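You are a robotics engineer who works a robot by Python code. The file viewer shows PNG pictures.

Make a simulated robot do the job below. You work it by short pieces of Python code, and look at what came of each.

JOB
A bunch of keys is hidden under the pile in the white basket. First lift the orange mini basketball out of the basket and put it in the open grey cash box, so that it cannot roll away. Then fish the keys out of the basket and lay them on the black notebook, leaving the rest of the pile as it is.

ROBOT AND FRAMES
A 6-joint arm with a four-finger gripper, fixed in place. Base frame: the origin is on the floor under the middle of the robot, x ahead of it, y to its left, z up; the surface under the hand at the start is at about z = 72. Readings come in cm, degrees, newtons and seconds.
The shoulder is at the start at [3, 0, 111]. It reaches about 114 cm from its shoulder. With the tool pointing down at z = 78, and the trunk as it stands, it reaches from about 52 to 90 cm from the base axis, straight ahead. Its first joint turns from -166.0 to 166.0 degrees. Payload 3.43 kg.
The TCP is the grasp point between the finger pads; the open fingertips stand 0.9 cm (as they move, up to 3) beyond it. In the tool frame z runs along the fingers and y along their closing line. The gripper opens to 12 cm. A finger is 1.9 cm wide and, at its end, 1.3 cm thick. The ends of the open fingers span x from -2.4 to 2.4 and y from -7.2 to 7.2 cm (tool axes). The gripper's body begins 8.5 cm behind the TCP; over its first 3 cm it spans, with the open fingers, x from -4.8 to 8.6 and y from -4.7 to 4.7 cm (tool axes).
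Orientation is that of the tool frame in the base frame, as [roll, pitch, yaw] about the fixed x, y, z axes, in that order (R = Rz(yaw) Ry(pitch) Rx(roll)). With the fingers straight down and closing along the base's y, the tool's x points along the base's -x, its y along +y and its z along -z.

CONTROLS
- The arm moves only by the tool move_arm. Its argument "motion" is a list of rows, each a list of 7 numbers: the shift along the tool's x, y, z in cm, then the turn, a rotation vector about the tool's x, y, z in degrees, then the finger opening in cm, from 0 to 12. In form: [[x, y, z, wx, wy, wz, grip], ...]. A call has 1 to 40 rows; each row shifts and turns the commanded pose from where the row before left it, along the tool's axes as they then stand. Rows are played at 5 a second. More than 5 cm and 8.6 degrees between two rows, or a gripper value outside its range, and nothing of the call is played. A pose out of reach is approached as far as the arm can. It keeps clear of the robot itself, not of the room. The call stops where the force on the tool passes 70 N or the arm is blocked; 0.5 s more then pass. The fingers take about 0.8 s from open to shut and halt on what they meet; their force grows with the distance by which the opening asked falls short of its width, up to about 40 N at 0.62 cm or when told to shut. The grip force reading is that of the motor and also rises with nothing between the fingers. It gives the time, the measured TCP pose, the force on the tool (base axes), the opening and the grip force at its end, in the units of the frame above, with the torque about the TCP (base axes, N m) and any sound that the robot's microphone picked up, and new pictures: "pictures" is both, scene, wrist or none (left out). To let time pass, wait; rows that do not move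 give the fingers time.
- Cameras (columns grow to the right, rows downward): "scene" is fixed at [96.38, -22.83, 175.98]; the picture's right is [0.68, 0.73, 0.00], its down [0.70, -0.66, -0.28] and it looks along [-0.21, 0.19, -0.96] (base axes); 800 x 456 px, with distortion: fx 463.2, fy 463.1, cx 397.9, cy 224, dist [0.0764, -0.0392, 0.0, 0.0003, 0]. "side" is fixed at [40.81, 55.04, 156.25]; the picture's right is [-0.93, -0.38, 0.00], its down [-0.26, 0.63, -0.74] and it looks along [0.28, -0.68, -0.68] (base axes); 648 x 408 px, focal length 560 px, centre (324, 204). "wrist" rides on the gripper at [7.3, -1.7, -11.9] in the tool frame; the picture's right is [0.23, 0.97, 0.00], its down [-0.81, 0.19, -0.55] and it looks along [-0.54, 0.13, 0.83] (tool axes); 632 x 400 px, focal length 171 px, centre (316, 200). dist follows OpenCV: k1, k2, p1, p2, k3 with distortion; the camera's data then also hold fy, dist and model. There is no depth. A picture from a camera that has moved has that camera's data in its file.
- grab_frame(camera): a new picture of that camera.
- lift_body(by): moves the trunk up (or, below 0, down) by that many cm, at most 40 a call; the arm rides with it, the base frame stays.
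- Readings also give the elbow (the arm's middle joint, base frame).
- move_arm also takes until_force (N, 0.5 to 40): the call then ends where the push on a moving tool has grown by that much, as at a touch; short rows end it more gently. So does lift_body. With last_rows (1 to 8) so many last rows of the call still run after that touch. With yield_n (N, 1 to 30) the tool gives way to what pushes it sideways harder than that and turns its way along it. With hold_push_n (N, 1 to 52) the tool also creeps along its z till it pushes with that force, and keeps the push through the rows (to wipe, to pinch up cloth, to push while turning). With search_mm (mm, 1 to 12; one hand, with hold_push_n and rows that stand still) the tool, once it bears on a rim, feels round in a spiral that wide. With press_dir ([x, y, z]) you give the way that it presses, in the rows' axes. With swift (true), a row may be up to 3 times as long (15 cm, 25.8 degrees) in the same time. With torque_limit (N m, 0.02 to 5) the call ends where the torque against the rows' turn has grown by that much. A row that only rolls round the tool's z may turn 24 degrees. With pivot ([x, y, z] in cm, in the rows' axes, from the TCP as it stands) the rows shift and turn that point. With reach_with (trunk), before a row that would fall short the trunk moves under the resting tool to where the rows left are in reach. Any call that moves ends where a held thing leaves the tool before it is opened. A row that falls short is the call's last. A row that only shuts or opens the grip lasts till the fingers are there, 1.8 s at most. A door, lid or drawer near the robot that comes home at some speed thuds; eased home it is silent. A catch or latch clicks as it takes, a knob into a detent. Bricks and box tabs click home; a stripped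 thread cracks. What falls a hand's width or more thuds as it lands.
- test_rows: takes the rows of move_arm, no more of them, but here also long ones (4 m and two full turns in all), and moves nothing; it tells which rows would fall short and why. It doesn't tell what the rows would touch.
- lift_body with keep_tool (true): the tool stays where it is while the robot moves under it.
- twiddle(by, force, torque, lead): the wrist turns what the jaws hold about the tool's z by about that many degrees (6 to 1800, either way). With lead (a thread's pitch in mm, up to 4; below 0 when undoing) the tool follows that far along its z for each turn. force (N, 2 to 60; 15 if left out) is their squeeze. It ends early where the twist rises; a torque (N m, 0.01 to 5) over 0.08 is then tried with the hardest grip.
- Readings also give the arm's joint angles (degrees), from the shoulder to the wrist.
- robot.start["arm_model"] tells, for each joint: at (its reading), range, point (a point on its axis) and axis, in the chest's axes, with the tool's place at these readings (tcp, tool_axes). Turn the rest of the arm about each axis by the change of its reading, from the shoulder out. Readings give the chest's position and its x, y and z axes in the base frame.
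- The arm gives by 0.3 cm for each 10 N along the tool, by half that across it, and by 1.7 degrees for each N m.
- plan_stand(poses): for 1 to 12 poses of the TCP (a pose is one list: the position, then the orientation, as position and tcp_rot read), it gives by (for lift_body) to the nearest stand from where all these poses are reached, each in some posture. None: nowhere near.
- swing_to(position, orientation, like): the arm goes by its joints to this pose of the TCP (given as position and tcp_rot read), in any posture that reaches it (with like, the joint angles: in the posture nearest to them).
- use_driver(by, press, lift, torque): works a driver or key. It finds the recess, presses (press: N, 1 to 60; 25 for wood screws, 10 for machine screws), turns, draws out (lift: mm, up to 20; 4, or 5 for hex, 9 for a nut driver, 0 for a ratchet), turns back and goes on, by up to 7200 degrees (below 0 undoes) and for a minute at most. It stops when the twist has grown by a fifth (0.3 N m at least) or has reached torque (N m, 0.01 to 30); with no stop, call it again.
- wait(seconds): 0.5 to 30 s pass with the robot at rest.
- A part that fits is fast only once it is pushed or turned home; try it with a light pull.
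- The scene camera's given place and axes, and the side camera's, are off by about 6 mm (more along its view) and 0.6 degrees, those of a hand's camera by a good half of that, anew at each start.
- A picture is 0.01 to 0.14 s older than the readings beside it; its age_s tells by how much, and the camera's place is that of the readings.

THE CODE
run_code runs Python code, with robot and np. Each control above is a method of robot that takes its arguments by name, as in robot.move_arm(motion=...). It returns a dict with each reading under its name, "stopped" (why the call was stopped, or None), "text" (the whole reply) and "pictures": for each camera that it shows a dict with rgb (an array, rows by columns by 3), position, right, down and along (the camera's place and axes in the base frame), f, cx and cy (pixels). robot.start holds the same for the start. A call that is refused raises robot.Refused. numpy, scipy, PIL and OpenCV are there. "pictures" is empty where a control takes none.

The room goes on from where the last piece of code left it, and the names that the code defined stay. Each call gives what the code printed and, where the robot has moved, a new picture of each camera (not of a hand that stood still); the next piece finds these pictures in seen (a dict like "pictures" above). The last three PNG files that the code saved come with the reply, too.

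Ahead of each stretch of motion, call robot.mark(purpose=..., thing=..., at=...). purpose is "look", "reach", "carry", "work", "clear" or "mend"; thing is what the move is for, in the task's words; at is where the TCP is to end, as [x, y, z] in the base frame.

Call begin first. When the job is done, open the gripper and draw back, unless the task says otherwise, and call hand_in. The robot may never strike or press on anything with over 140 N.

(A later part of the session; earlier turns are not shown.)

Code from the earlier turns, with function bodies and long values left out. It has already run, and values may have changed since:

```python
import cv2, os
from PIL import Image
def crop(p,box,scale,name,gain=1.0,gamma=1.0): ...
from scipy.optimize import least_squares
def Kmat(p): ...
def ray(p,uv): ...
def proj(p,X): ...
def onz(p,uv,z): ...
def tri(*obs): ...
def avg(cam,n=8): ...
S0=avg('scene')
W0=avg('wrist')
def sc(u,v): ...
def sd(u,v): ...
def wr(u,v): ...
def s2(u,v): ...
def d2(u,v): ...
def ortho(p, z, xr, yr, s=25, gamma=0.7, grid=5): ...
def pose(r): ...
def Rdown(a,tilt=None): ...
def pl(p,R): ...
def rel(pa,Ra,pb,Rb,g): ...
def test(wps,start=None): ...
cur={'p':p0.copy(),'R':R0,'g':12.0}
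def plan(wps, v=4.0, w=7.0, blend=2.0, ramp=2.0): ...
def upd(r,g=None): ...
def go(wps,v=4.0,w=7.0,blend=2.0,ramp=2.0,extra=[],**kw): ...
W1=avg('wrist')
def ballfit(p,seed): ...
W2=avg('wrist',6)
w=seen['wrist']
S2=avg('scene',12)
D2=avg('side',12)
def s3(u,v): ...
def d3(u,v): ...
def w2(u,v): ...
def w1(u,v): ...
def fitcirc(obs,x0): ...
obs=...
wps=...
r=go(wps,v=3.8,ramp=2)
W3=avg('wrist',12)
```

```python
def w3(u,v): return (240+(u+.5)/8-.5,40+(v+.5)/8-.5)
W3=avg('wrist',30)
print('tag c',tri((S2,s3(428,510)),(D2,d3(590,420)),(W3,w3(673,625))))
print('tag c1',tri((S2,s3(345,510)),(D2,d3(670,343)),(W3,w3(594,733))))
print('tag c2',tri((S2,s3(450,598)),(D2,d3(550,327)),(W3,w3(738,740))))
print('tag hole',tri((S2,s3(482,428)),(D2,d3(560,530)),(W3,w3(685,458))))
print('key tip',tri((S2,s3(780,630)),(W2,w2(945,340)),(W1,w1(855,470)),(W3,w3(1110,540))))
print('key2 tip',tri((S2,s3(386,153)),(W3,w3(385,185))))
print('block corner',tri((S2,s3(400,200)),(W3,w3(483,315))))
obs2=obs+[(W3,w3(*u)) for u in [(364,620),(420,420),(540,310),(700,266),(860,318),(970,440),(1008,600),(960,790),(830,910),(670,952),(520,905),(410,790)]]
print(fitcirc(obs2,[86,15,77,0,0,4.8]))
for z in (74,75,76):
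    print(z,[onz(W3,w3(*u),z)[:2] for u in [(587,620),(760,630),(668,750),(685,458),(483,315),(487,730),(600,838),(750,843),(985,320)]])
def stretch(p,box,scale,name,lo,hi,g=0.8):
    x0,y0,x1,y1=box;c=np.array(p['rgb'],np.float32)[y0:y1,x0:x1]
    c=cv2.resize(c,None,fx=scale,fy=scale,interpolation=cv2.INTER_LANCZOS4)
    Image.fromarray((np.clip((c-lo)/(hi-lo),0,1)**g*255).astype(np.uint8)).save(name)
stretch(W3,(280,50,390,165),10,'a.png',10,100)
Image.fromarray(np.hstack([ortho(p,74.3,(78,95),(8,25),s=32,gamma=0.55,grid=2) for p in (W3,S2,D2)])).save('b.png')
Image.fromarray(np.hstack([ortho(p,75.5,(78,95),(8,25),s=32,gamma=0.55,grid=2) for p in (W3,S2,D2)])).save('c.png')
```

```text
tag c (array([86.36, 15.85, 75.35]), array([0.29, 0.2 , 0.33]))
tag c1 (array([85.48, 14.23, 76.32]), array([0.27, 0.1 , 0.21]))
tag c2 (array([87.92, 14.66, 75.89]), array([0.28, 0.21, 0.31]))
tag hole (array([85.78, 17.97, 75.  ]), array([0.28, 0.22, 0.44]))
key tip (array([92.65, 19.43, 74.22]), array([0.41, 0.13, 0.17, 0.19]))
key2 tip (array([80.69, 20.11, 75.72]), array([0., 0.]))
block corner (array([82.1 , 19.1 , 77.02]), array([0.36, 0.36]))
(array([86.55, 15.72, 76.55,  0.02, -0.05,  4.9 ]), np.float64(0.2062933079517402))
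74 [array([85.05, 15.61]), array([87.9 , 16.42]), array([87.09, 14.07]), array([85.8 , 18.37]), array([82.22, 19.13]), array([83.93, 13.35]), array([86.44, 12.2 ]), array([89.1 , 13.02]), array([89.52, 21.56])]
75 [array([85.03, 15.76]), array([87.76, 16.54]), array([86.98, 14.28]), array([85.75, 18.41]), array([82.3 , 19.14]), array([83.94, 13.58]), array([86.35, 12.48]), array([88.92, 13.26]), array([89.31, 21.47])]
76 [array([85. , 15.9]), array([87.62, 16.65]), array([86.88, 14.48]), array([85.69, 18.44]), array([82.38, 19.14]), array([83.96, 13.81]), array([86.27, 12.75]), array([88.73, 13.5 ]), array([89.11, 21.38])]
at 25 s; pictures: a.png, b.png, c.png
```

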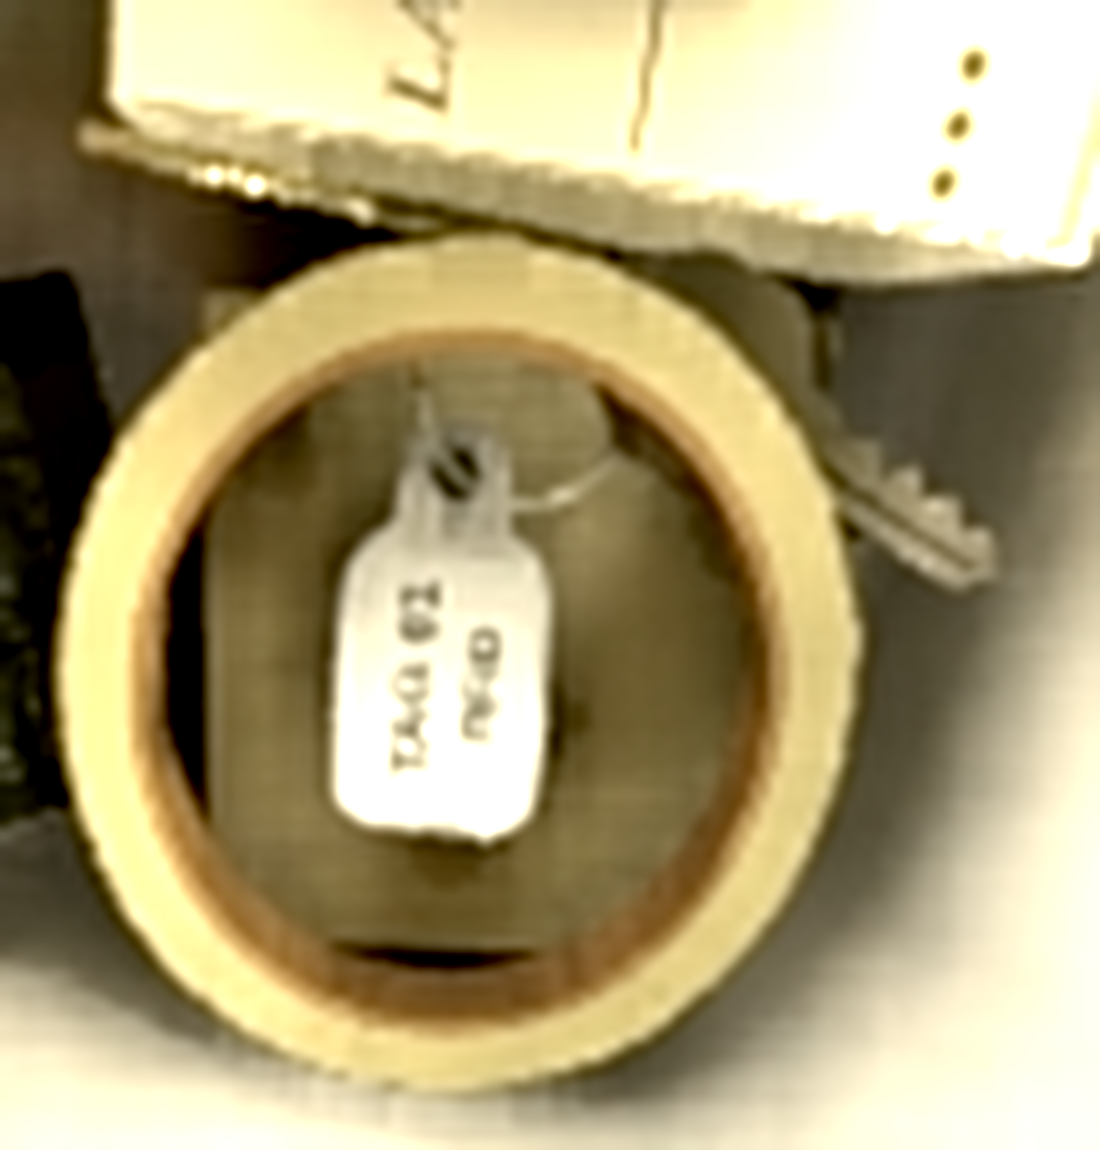

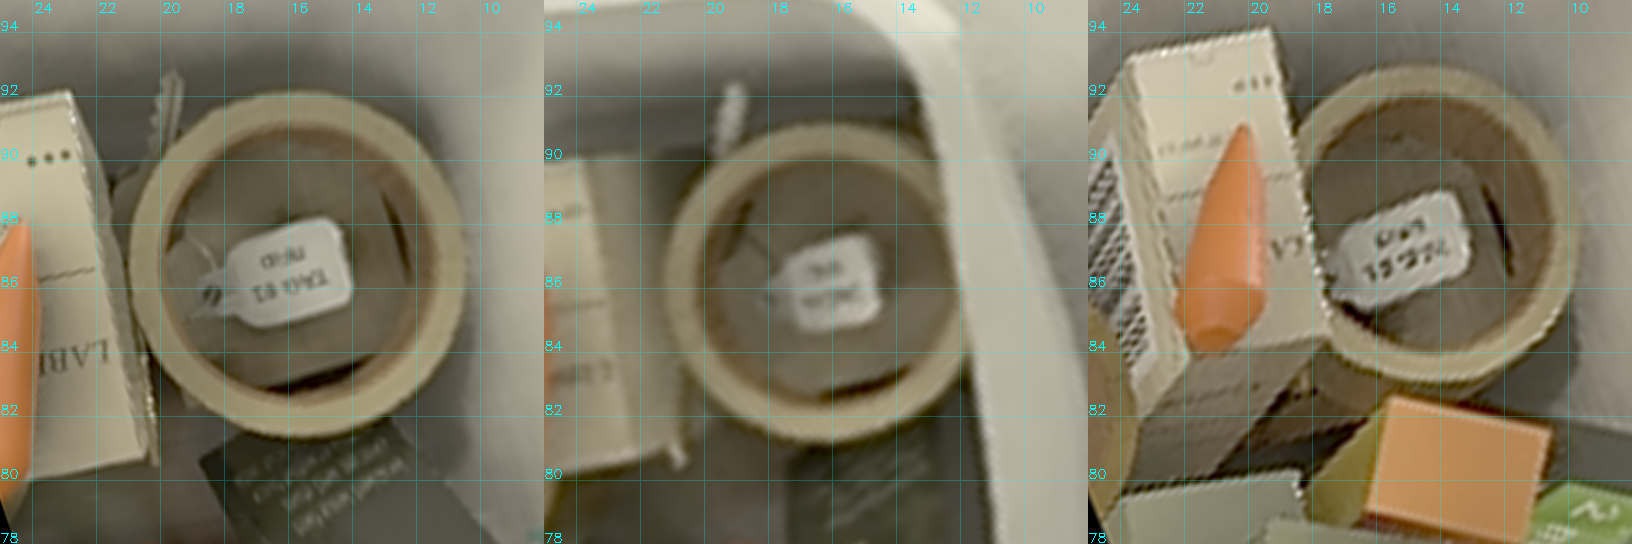

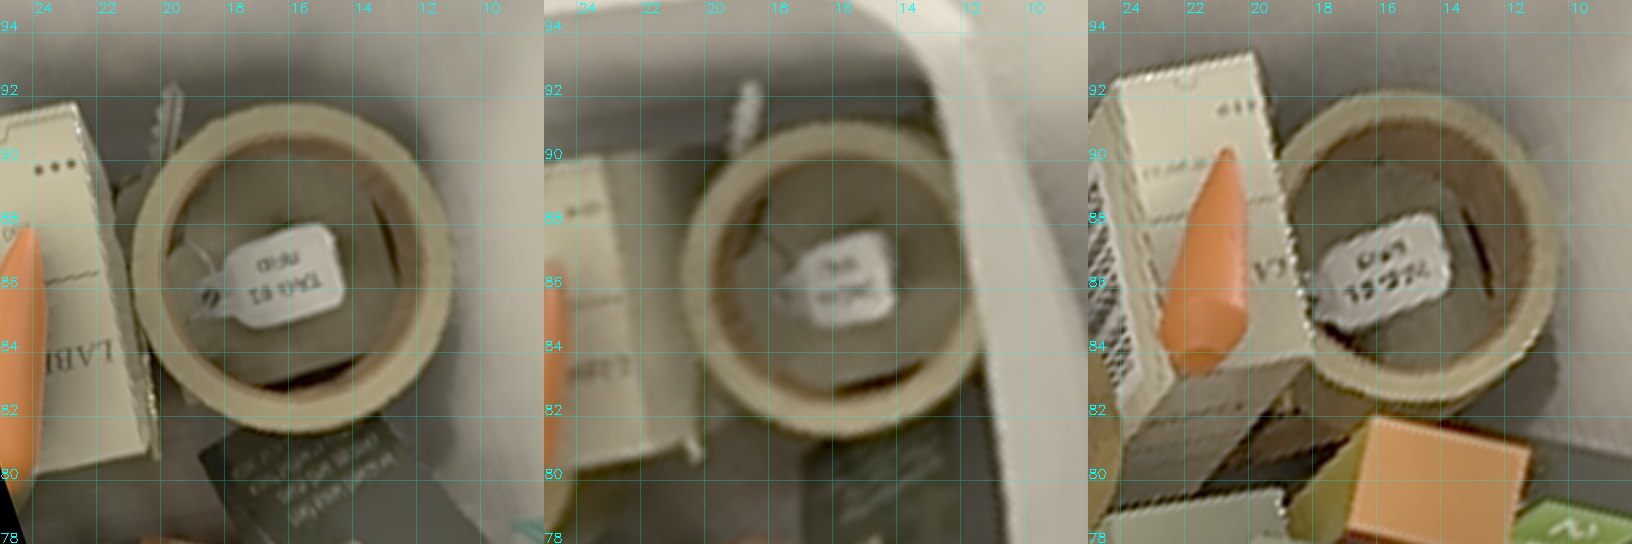

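```python
def toolcam(p,r_p,r_R):
    q=dict(p);Ri=r_R.inv()
    q['position']=Ri.apply(p['position']-r_p)
    for k in('right','down','along'):q[k]=Ri.apply(p[k])
    return q
TC=toolcam(W3,cur['p'],cur['R']);print({k:v for k,v in TC.items() if k!='rgb'})
def planeview(p,o,eu,ev,ur,vr,s=70,gamma=.6):
    us=np.arange(ur[0],ur[1],1/s);vs=np.arange(vr[0],vr[1],1/s);U,V=np.meshgrid(us,vs)
    X=np.array(o)+U[...,None]*np.array(eu)+V[...,None]*np.array(ev)-p['position']
    z=X@p['along'];u=(X@p['right'])/z*p['f']+p['cx'];v=(X@p['down'])/z*p['f']+p['cy']
    im=cv2.remap((np.array(p['rgb'],np.float32)/255)**gamma,u.astype(np.float32),v.astype(np.float32),cv2.INTER_CUBIC)
    im=(np.clip(im,0,1)*255).astype(np.uint8).copy();ov=im.copy()
    for a in range(int(np.ceil(ur[0])),int(ur[1])+1):
        c=int((a-ur[0])*s);cv2.line(ov,(c,0),(c,im.shape[0]),(255,255,0),1);cv2.putText(im,str(a),(c+2,12),0,.45,(255,255,0),1)
    for a in range(int(np.ceil(vr[0])),int(vr[1])+1):
        c=int((a-vr[0])*s);cv2.line(ov,(0,c),(im.shape[1],c),(255,255,0),1);cv2.putText(im,str(a),(0,c-2),0,.45,(255,255,0),1)
    return cv2.addWeighted(im,.75,ov,.25,0)
ims=[]
for W in (W0,W1,W3):
    q=dict(TC);q['rgb']=W['rgb'];ims.append(planeview(q,[2.4,0,0],[0,1,0],[0,0,1],(-10,10),(-4.5,3),s=60))
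Image.fromarray(np.vstack(ims)).save('a.png')
D3=avg('side',12);S3=avg('scene',12)
crop(D3,(90,220,220,315),10,'b.png',gamma=.6)
crop(S0,(215,95,275,150),16,'c.png',gamma=.7)
```

```text
{'position': array([  7.48,  -1.63, -11.88]), 'right': array([0.23, 0.97, 0.  ]), 'down': array([-0.81,  0.19, -0.55]), 'along': array([-0.54,  0.13,  0.83]), 'f': 171.2, 'cx': 316.0, 'cy': 200.0, 'age_s': 0.023}
at 25 s; pictures: a.png, b.png, c.png
```

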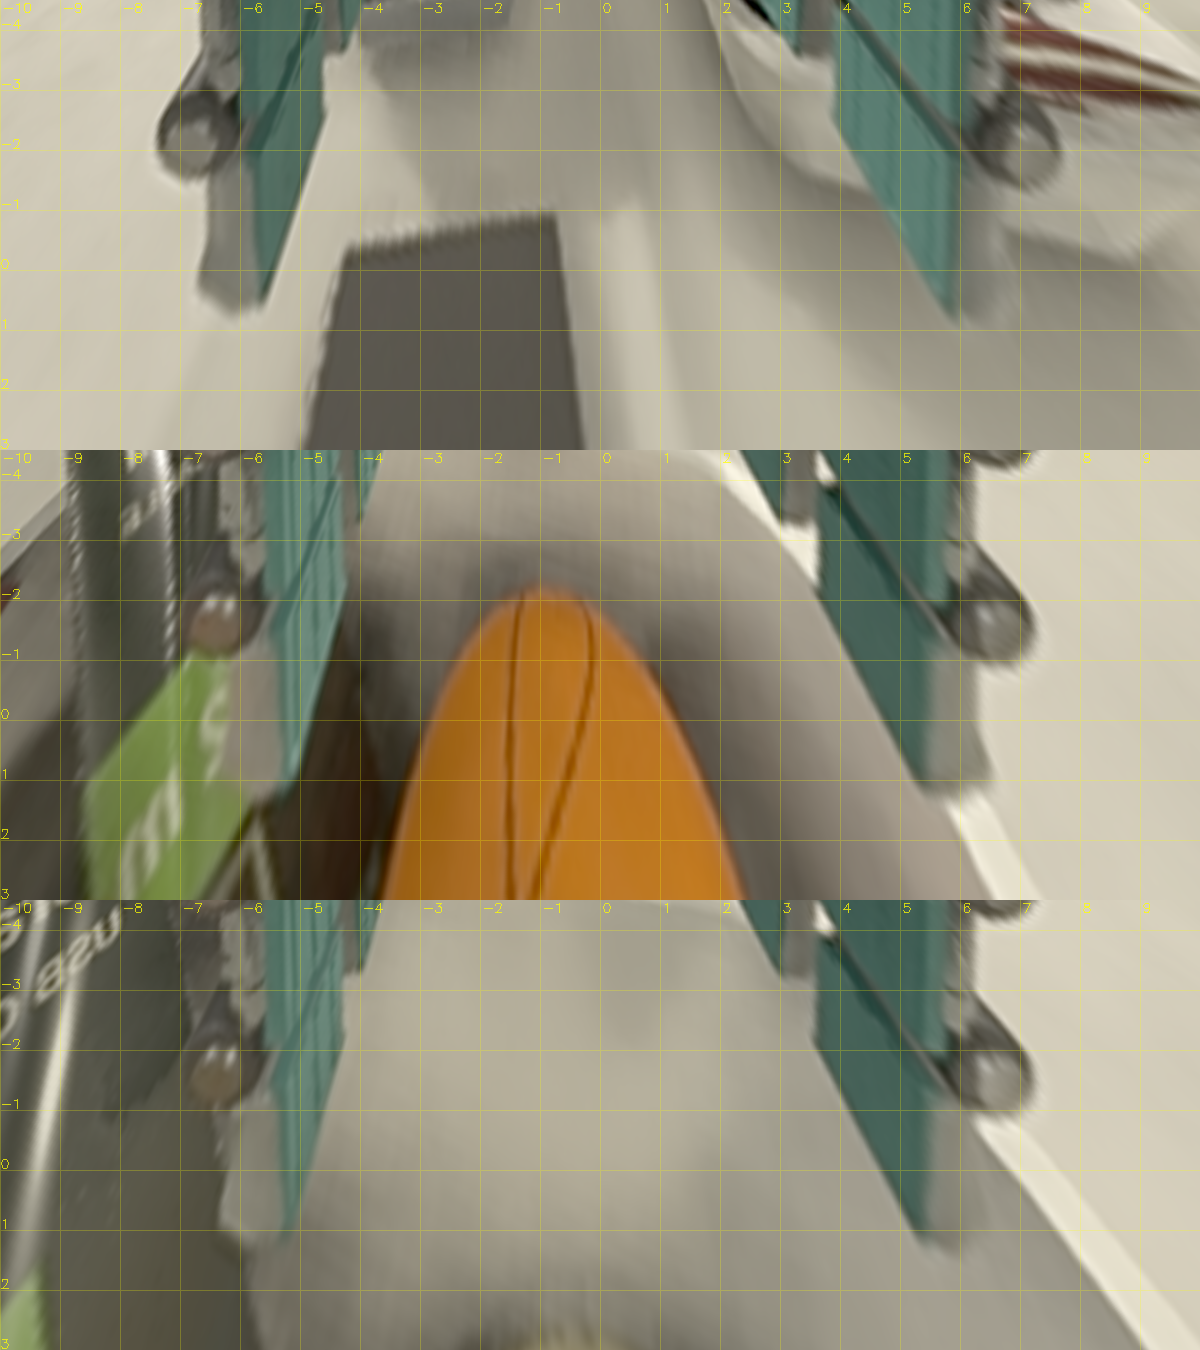

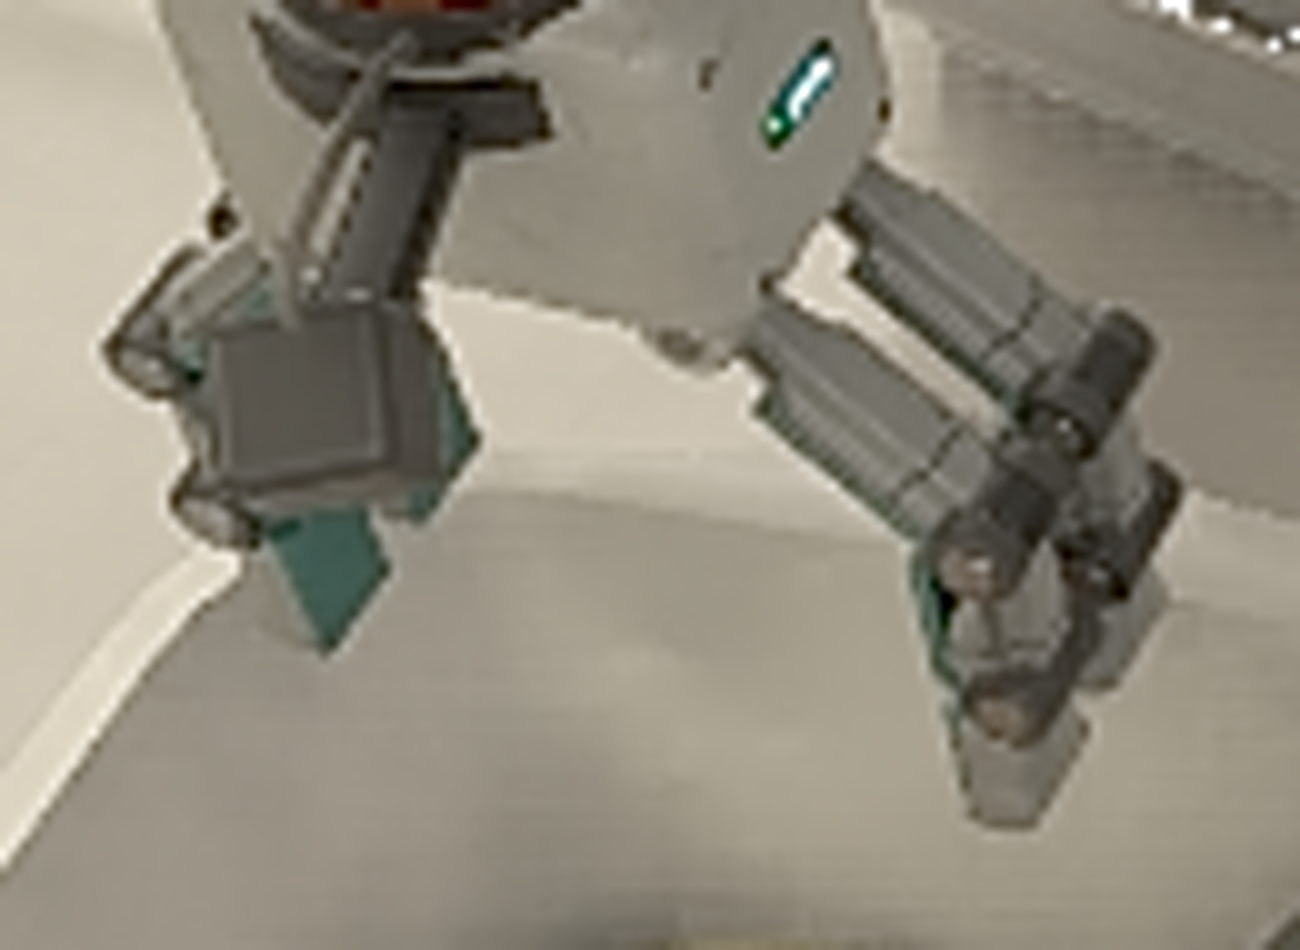

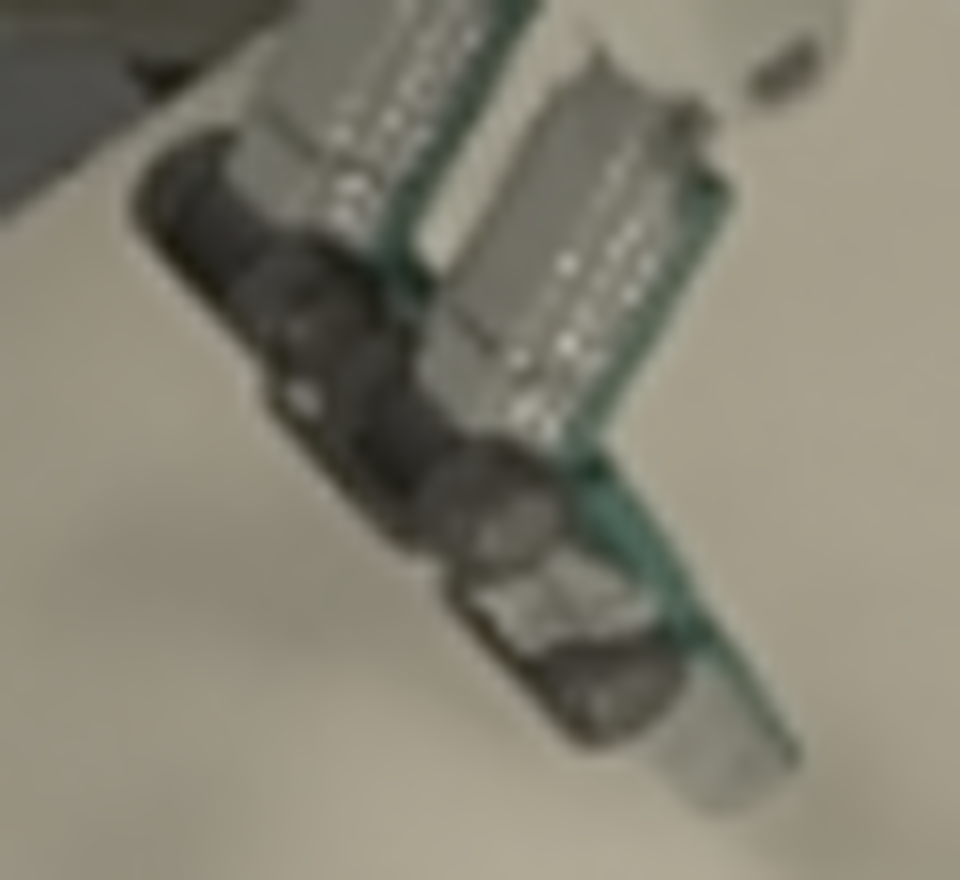

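```python
robot.mark(purpose='reach',thing='bunch of keys',at=[86.4,15.8,78.0])
r=go([([86.4,15.6,84],Rdown(15),3.4),([86.4,15.8,80.6],Rdown(16),3.4)],v=1.8,ramp=1,blend=1,extra=[[0,0,0,0,0,0,3.4]])
W4=avg('wrist',16);S4=avg('scene',8);D4=avg('side',8)
crop(W4,(260,80,380,220),8,'a.png',gamma=0.6,gain=1.2)
TC4=toolcam(W4,cur['p'],cur['R'])
Image.fromarray(planeview(TC4,[2.4,0,0],[0,1,0],[0,0,1],(-6,6),(-3,5),s=80)).save('b.png')
crop(D4,(110,280,210,380),10,'c.png',gamma=.6)
```

```text
time_s: 26.2
position: [86.23, 15.95, 80.59]
tcp_rot: [179.8, -0.2, 106.2]
contact_force: [1.3, 0.2, 2.6]
wrist_torque: [0.01, -0.05, -0.03]
gripper_width: 3.36
gripper_force: 0.0
joint angles: [-10.8, 73.7, 0.0, 116.8, 0.2, 89.6, 84.6]
elbow: [42.16, 7.49, 122.71]
joints allow a turn about the tool's z of: [80.0, -250.0]
trunk travel left (down, up): [-9.7, 44.3]
chest position: [0.53, 0.17, 110.99]
chest axes: [[1.0, 0.0, -0.0044], [0.0, 1.0, -0.0014], [0.0044, 0.0014, 1.0]]
at 26 s; pictures: scene, wrist, side, a.png, b.png, c.png
```

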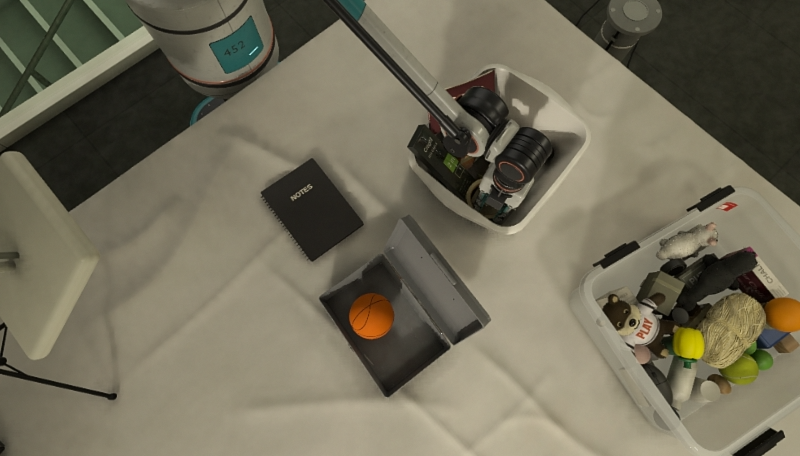

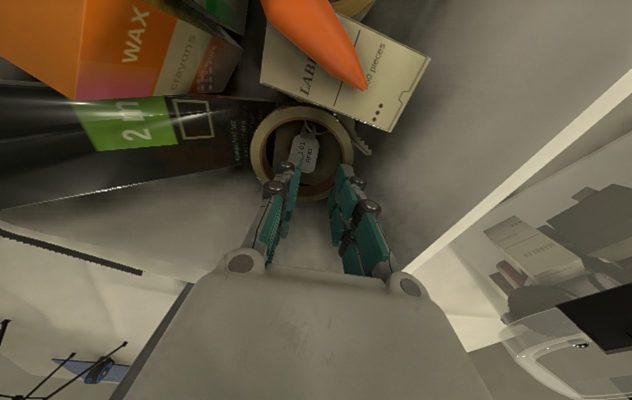

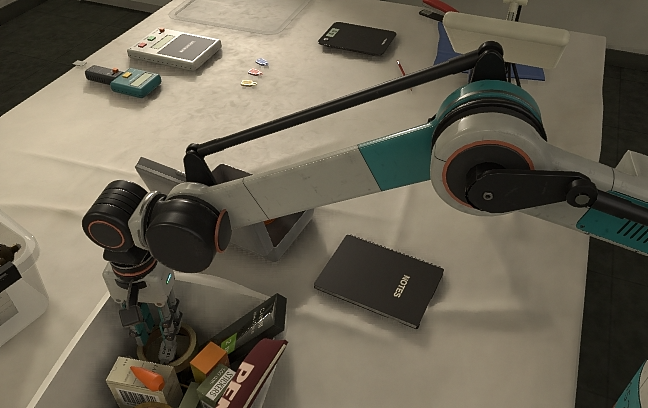

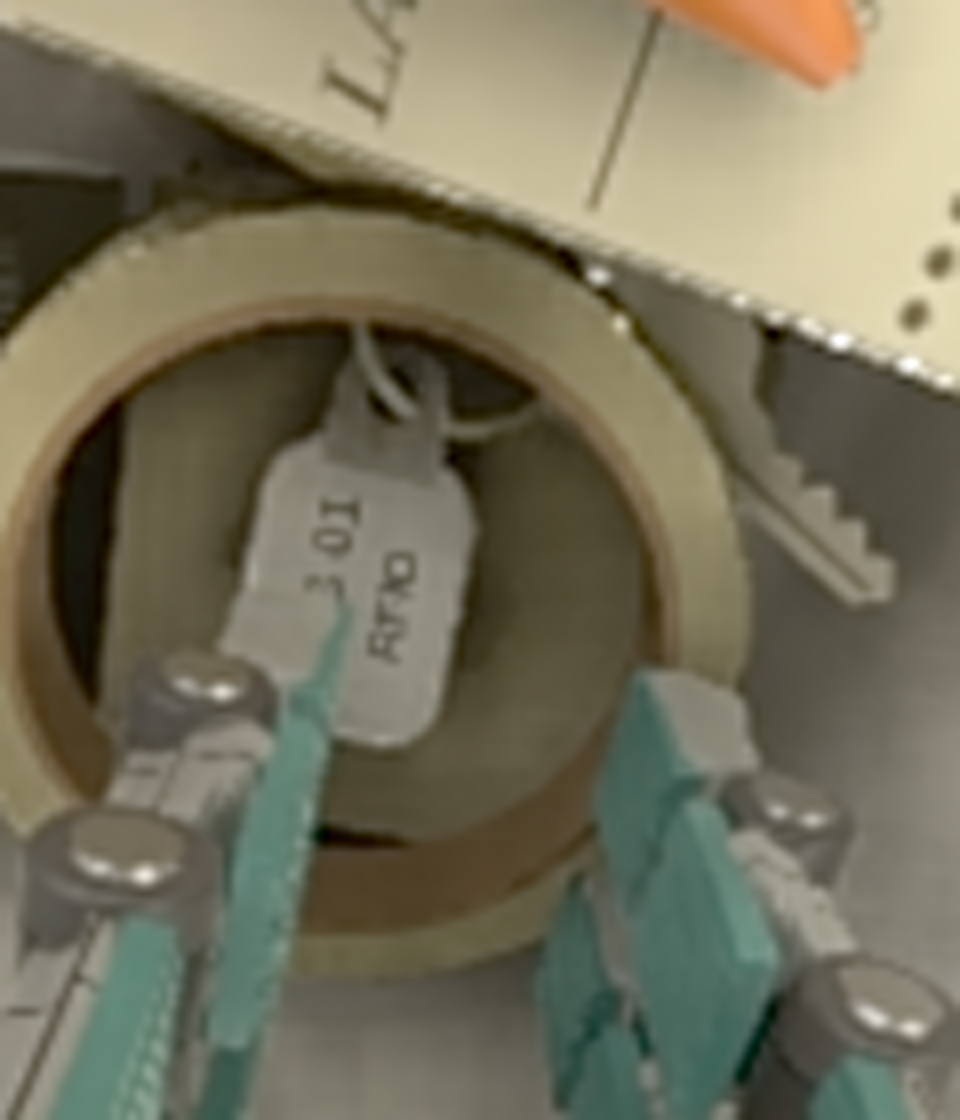

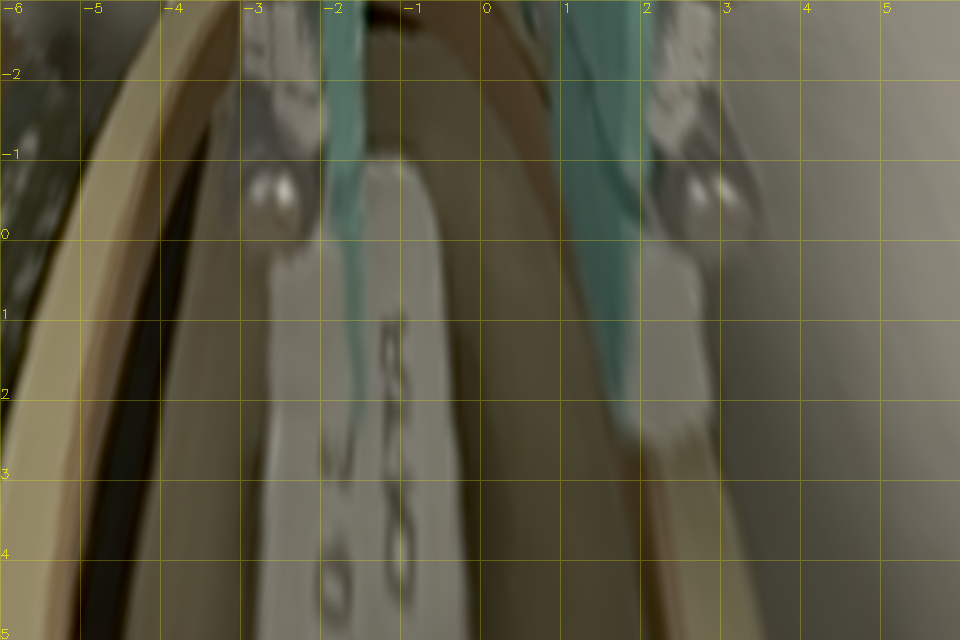

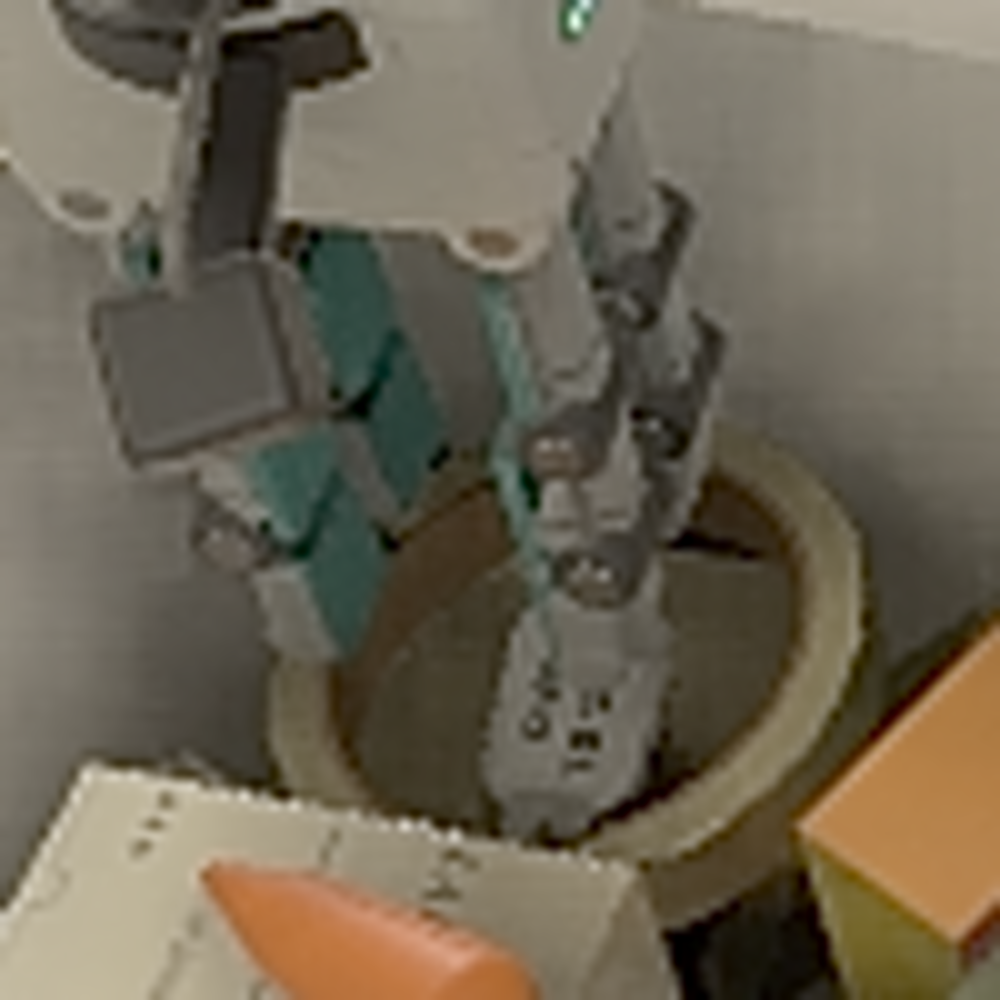

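```python
r=robot.wait(seconds=0.6);upd(r)
S5=avg('scene',8);D5=avg('side',8);W5=avg('wrist',8)
def cr(p,box,s,g=.7):
    x0,y0,x1,y1=box;c=(np.array(p['rgb'],np.float32)[y0:y1,x0:x1]/255)**g
    return (np.clip(cv2.resize(c,None,fx=s,fy=s,interpolation=cv2.INTER_CUBIC),0,1)*255).astype(np.uint8)
Image.fromarray(np.hstack([cr(p,(395,50,605,260),4) for p in (S3,S5)])).save('a.png')
Image.fromarray(np.hstack([cr(p,(0,200,300,408),3) for p in (D3,D5)])).save('b.png')
Image.fromarray(np.vstack([cr(p,(0,0,632,400),2) for p in (W2,W5)])).save('c.png')
```

```text
time_s: 26.9
position: [86.24, 15.95, 80.58]
tcp_rot: [179.9, -0.2, 106.2]
contact_force: [0.3, -0.6, 2.4]
mean force: [-0.18, 0.23, 2.19]
wrist_torque: [0.01, 0.01, -0.02]
gripper_width: 3.36
gripper_force: 0.1
joint angles: [-10.8, 73.8, 0.0, 116.7, 0.2, 89.7, 84.6]
elbow: [42.34, 7.15, 122.63]
trunk travel left (down, up): [-9.7, 44.3]
chest position: [0.52, 0.17, 110.98]
chest axes: [[1.0, 0.0, -0.0043], [0.0, 1.0, -0.0014], [0.0043, 0.0014, 1.0]]
at 27 s; pictures: scene, wrist, side, a.png, b.png, c.png
```

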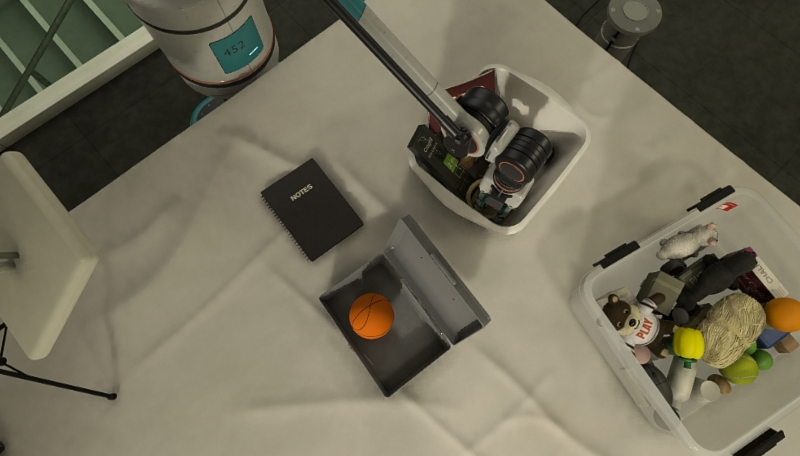

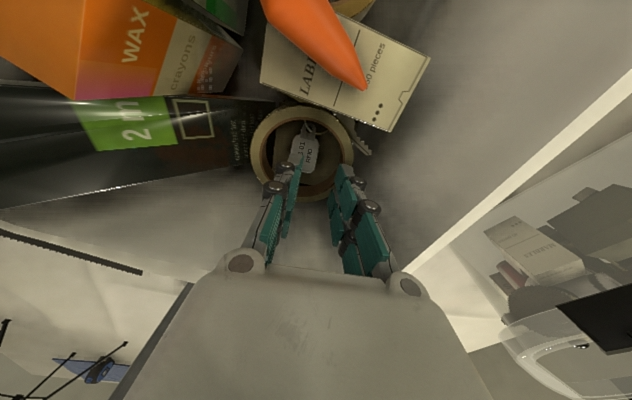

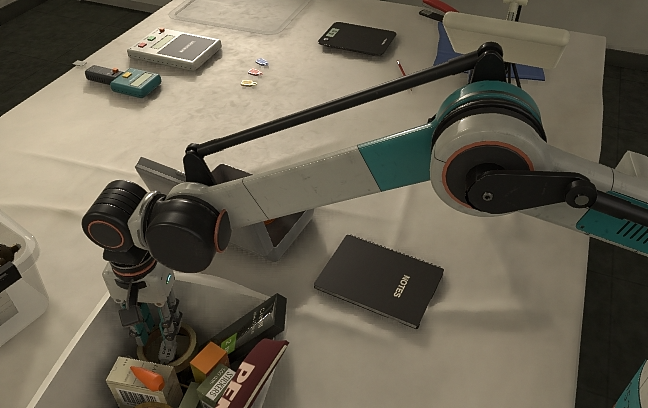

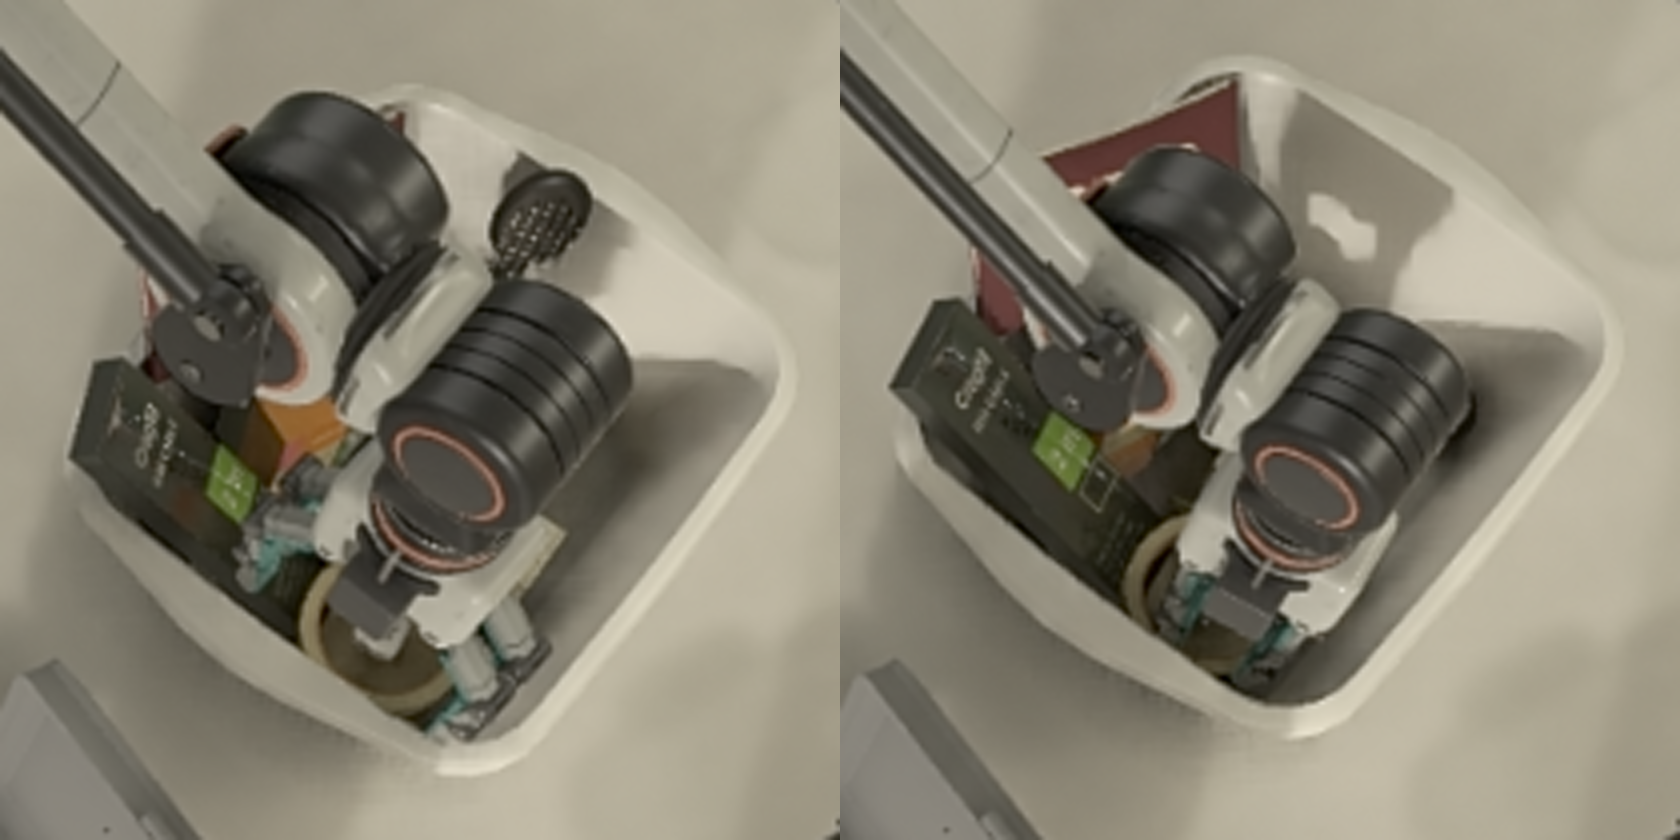

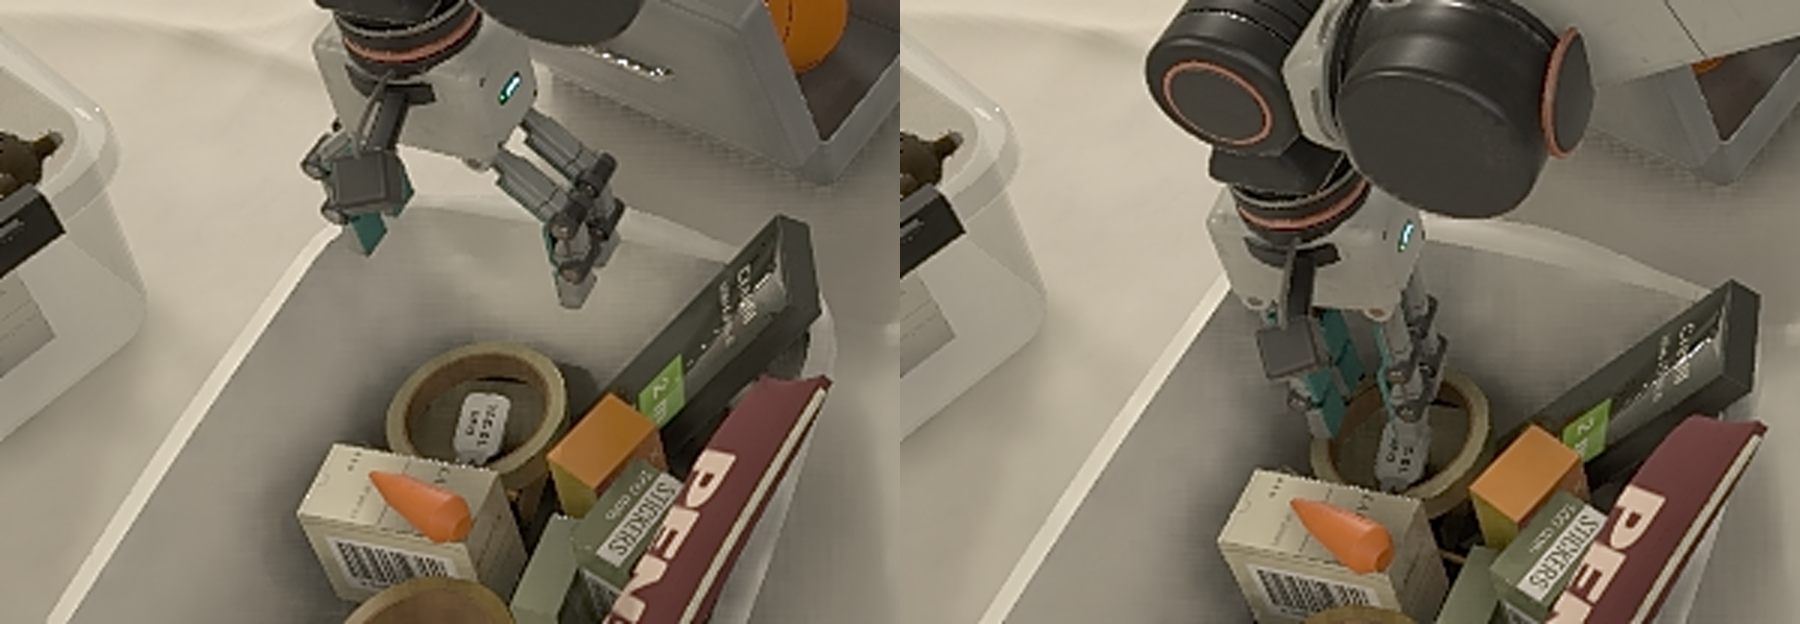

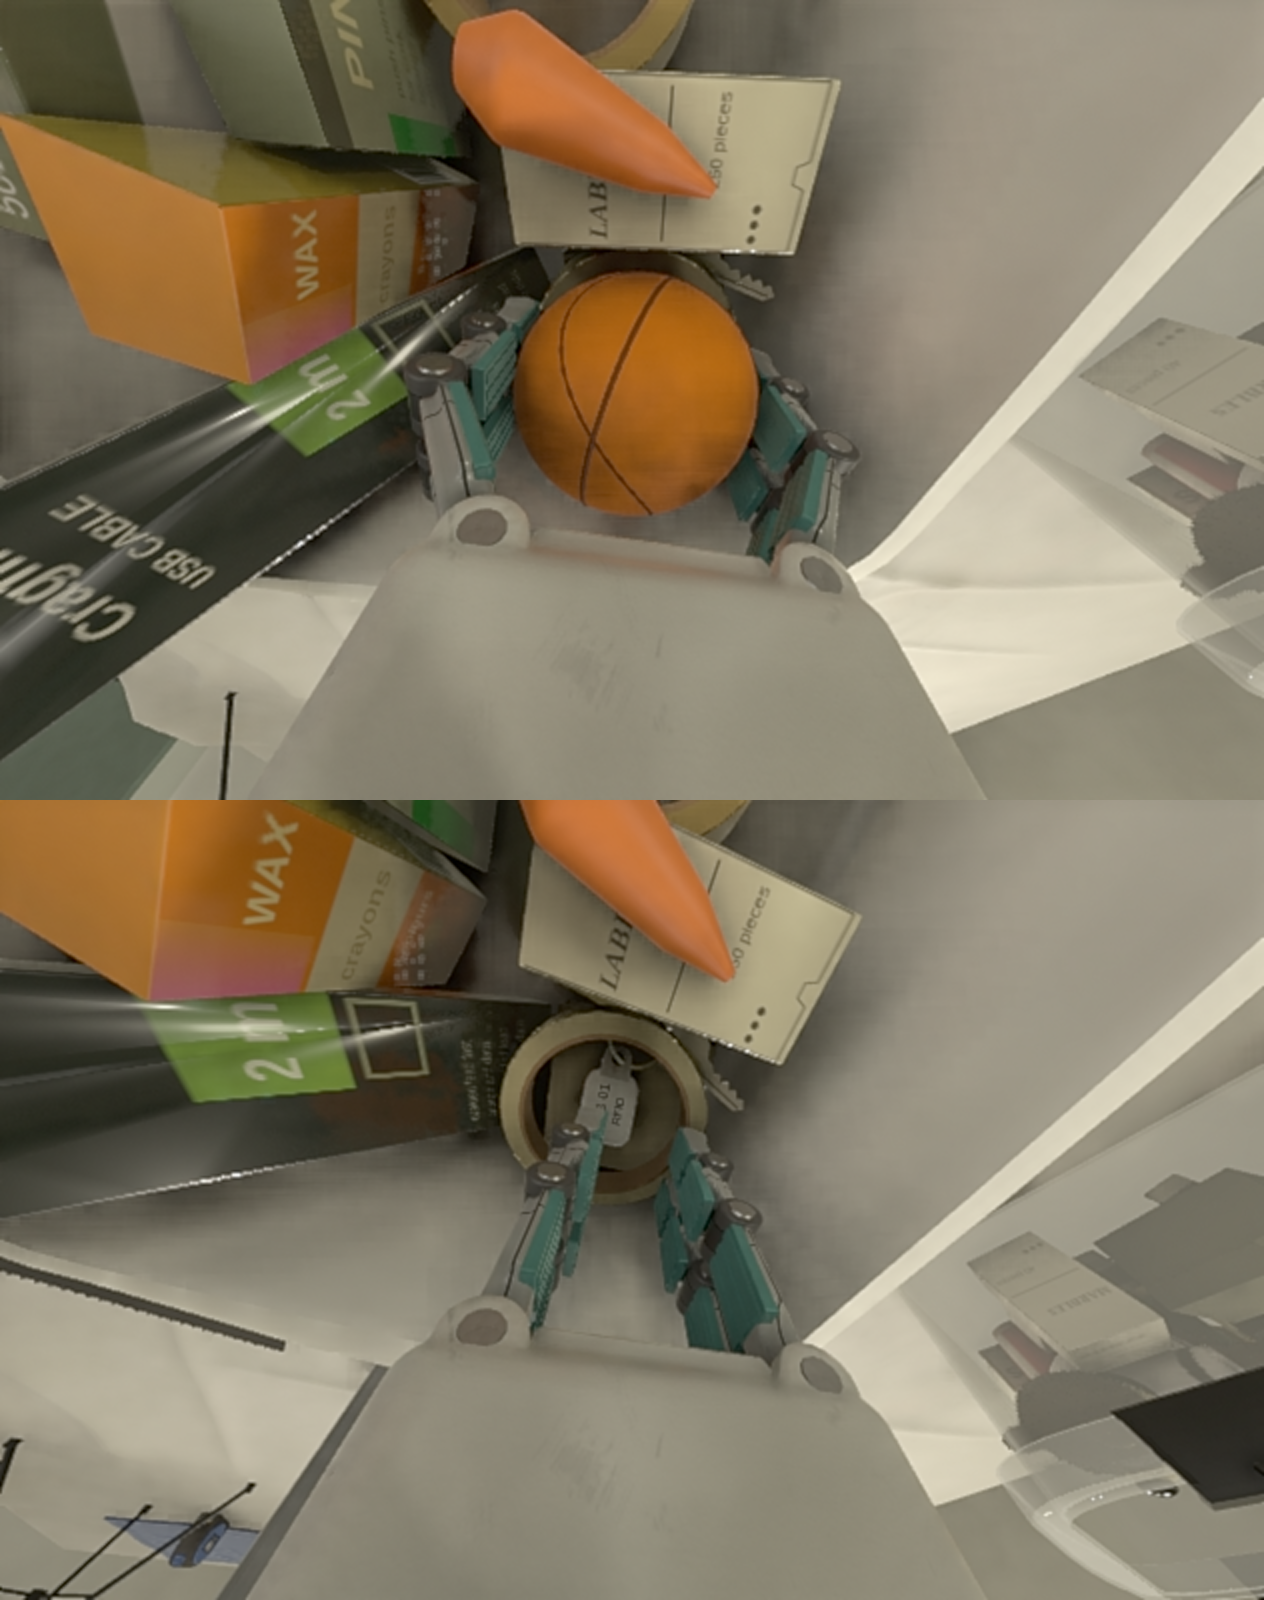

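```python
def w4(u,v): return (260+(u+.5)/8-.5,80+(v+.5)/8-.5)
def d4(u,v): return (110+(u+.5)/10-.5,280+(v+.5)/10-.5)
def s5(u,v): return (395+(u-840+.5)/4-.5,50+(v+.5)/4-.5)
def d5(u,v): return ((u-900+.5)/3-.5,200+(v+.5)/3-.5)
def w5(u,v): return ((u+.5)/2-.5,(v-800+.5)/2-.5)
print('label corner (was 90.5,21.6,79.5)',tri((D5,d5(1253,471)),(W5,w5(783,1063))))
print('label corner (was 89.8,25.6,79.6)',tri((D5,d5(1219,536)),(W5,w5(860,914))))
print('label corner (was 81.7,19.8,79.7)',tri((D5,d5(1420,502)),(W5,w5(519,966))))
print('carrot tip (87.3,22.6,80.2)',tri((D5,d5(1291,502)),(W5,w5(729,980))))
print('orange (76.45,16.1,84.5)',tri((D5,d5(1533,425)),(W5,w5(148,1000))))
print('dark (71.07,5.75,89.6)',tri((D5,d5(1731,280)),(S5,s5(891,386))))
obs5=[(W5,w4(*u)) for u in [(10,350),(130,245),(340,205),(520,248),(660,360),(735,500),(752,600),(400,980),(520,950)]]+[(W5,w5(502,1100)),(W5,w5(520,1162))]+[(D5,d4(*u)) for u in [(268,730),(740,435),(820,490),(865,600),(840,710),(780,790),(690,855),(440,470)]]+[(S5,s5(*u)) for u in [(1132,590),(1143,548),(1178,518)]]
print(fitcirc(obs5,[86,15,77,0,0,4.8]))
print('finger tip',tri((W5,w4(640,675)),(D5,d4(345,655))), cur['p']+cur['R'].apply([2.4,1.6,2.6]))
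for k in range(3):
    r=robot.grab_frame(camera='wrist');print(r['text'])
crop(S5,(480,90,600,200),9,'a.png',gamma=.55)
crop(S5,(445,165,535,245),12,'b.png',gamma=.55)
```

```text
label corner (was 90.5,21.6,79.5) (array([88.38, 22.91, 80.21]), array([0.04, 0.04]))
label corner (was 89.8,25.6,79.6) (array([87.33, 26.76, 80.67]), array([0.02, 0.02]))
label corner (was 81.7,19.8,79.7) (array([79.56, 21.05, 79.85]), array([0.03, 0.03]))
carrot tip (87.3,22.6,80.2) (array([85.2 , 23.85, 80.64]), array([0.03, 0.03]))
orange (76.45,16.1,84.5) (array([74.37, 17.38, 84.52]), array([0.03, 0.03]))
dark (71.07,5.75,89.6) (array([67.17,  7.96, 88.63]), array([0.52, 0.52]))
(array([84.61, 16.59, 76.5 ,  0.07, -0.02,  4.93]), np.float64(0.06080353392508038))
finger tip (array([87.52, 18.36, 77.33]), array([0.11, 0.11])) [87.11 18.71 77.99]
taken
taken
taken
at 27 s; pictures: a.png, b.png
```

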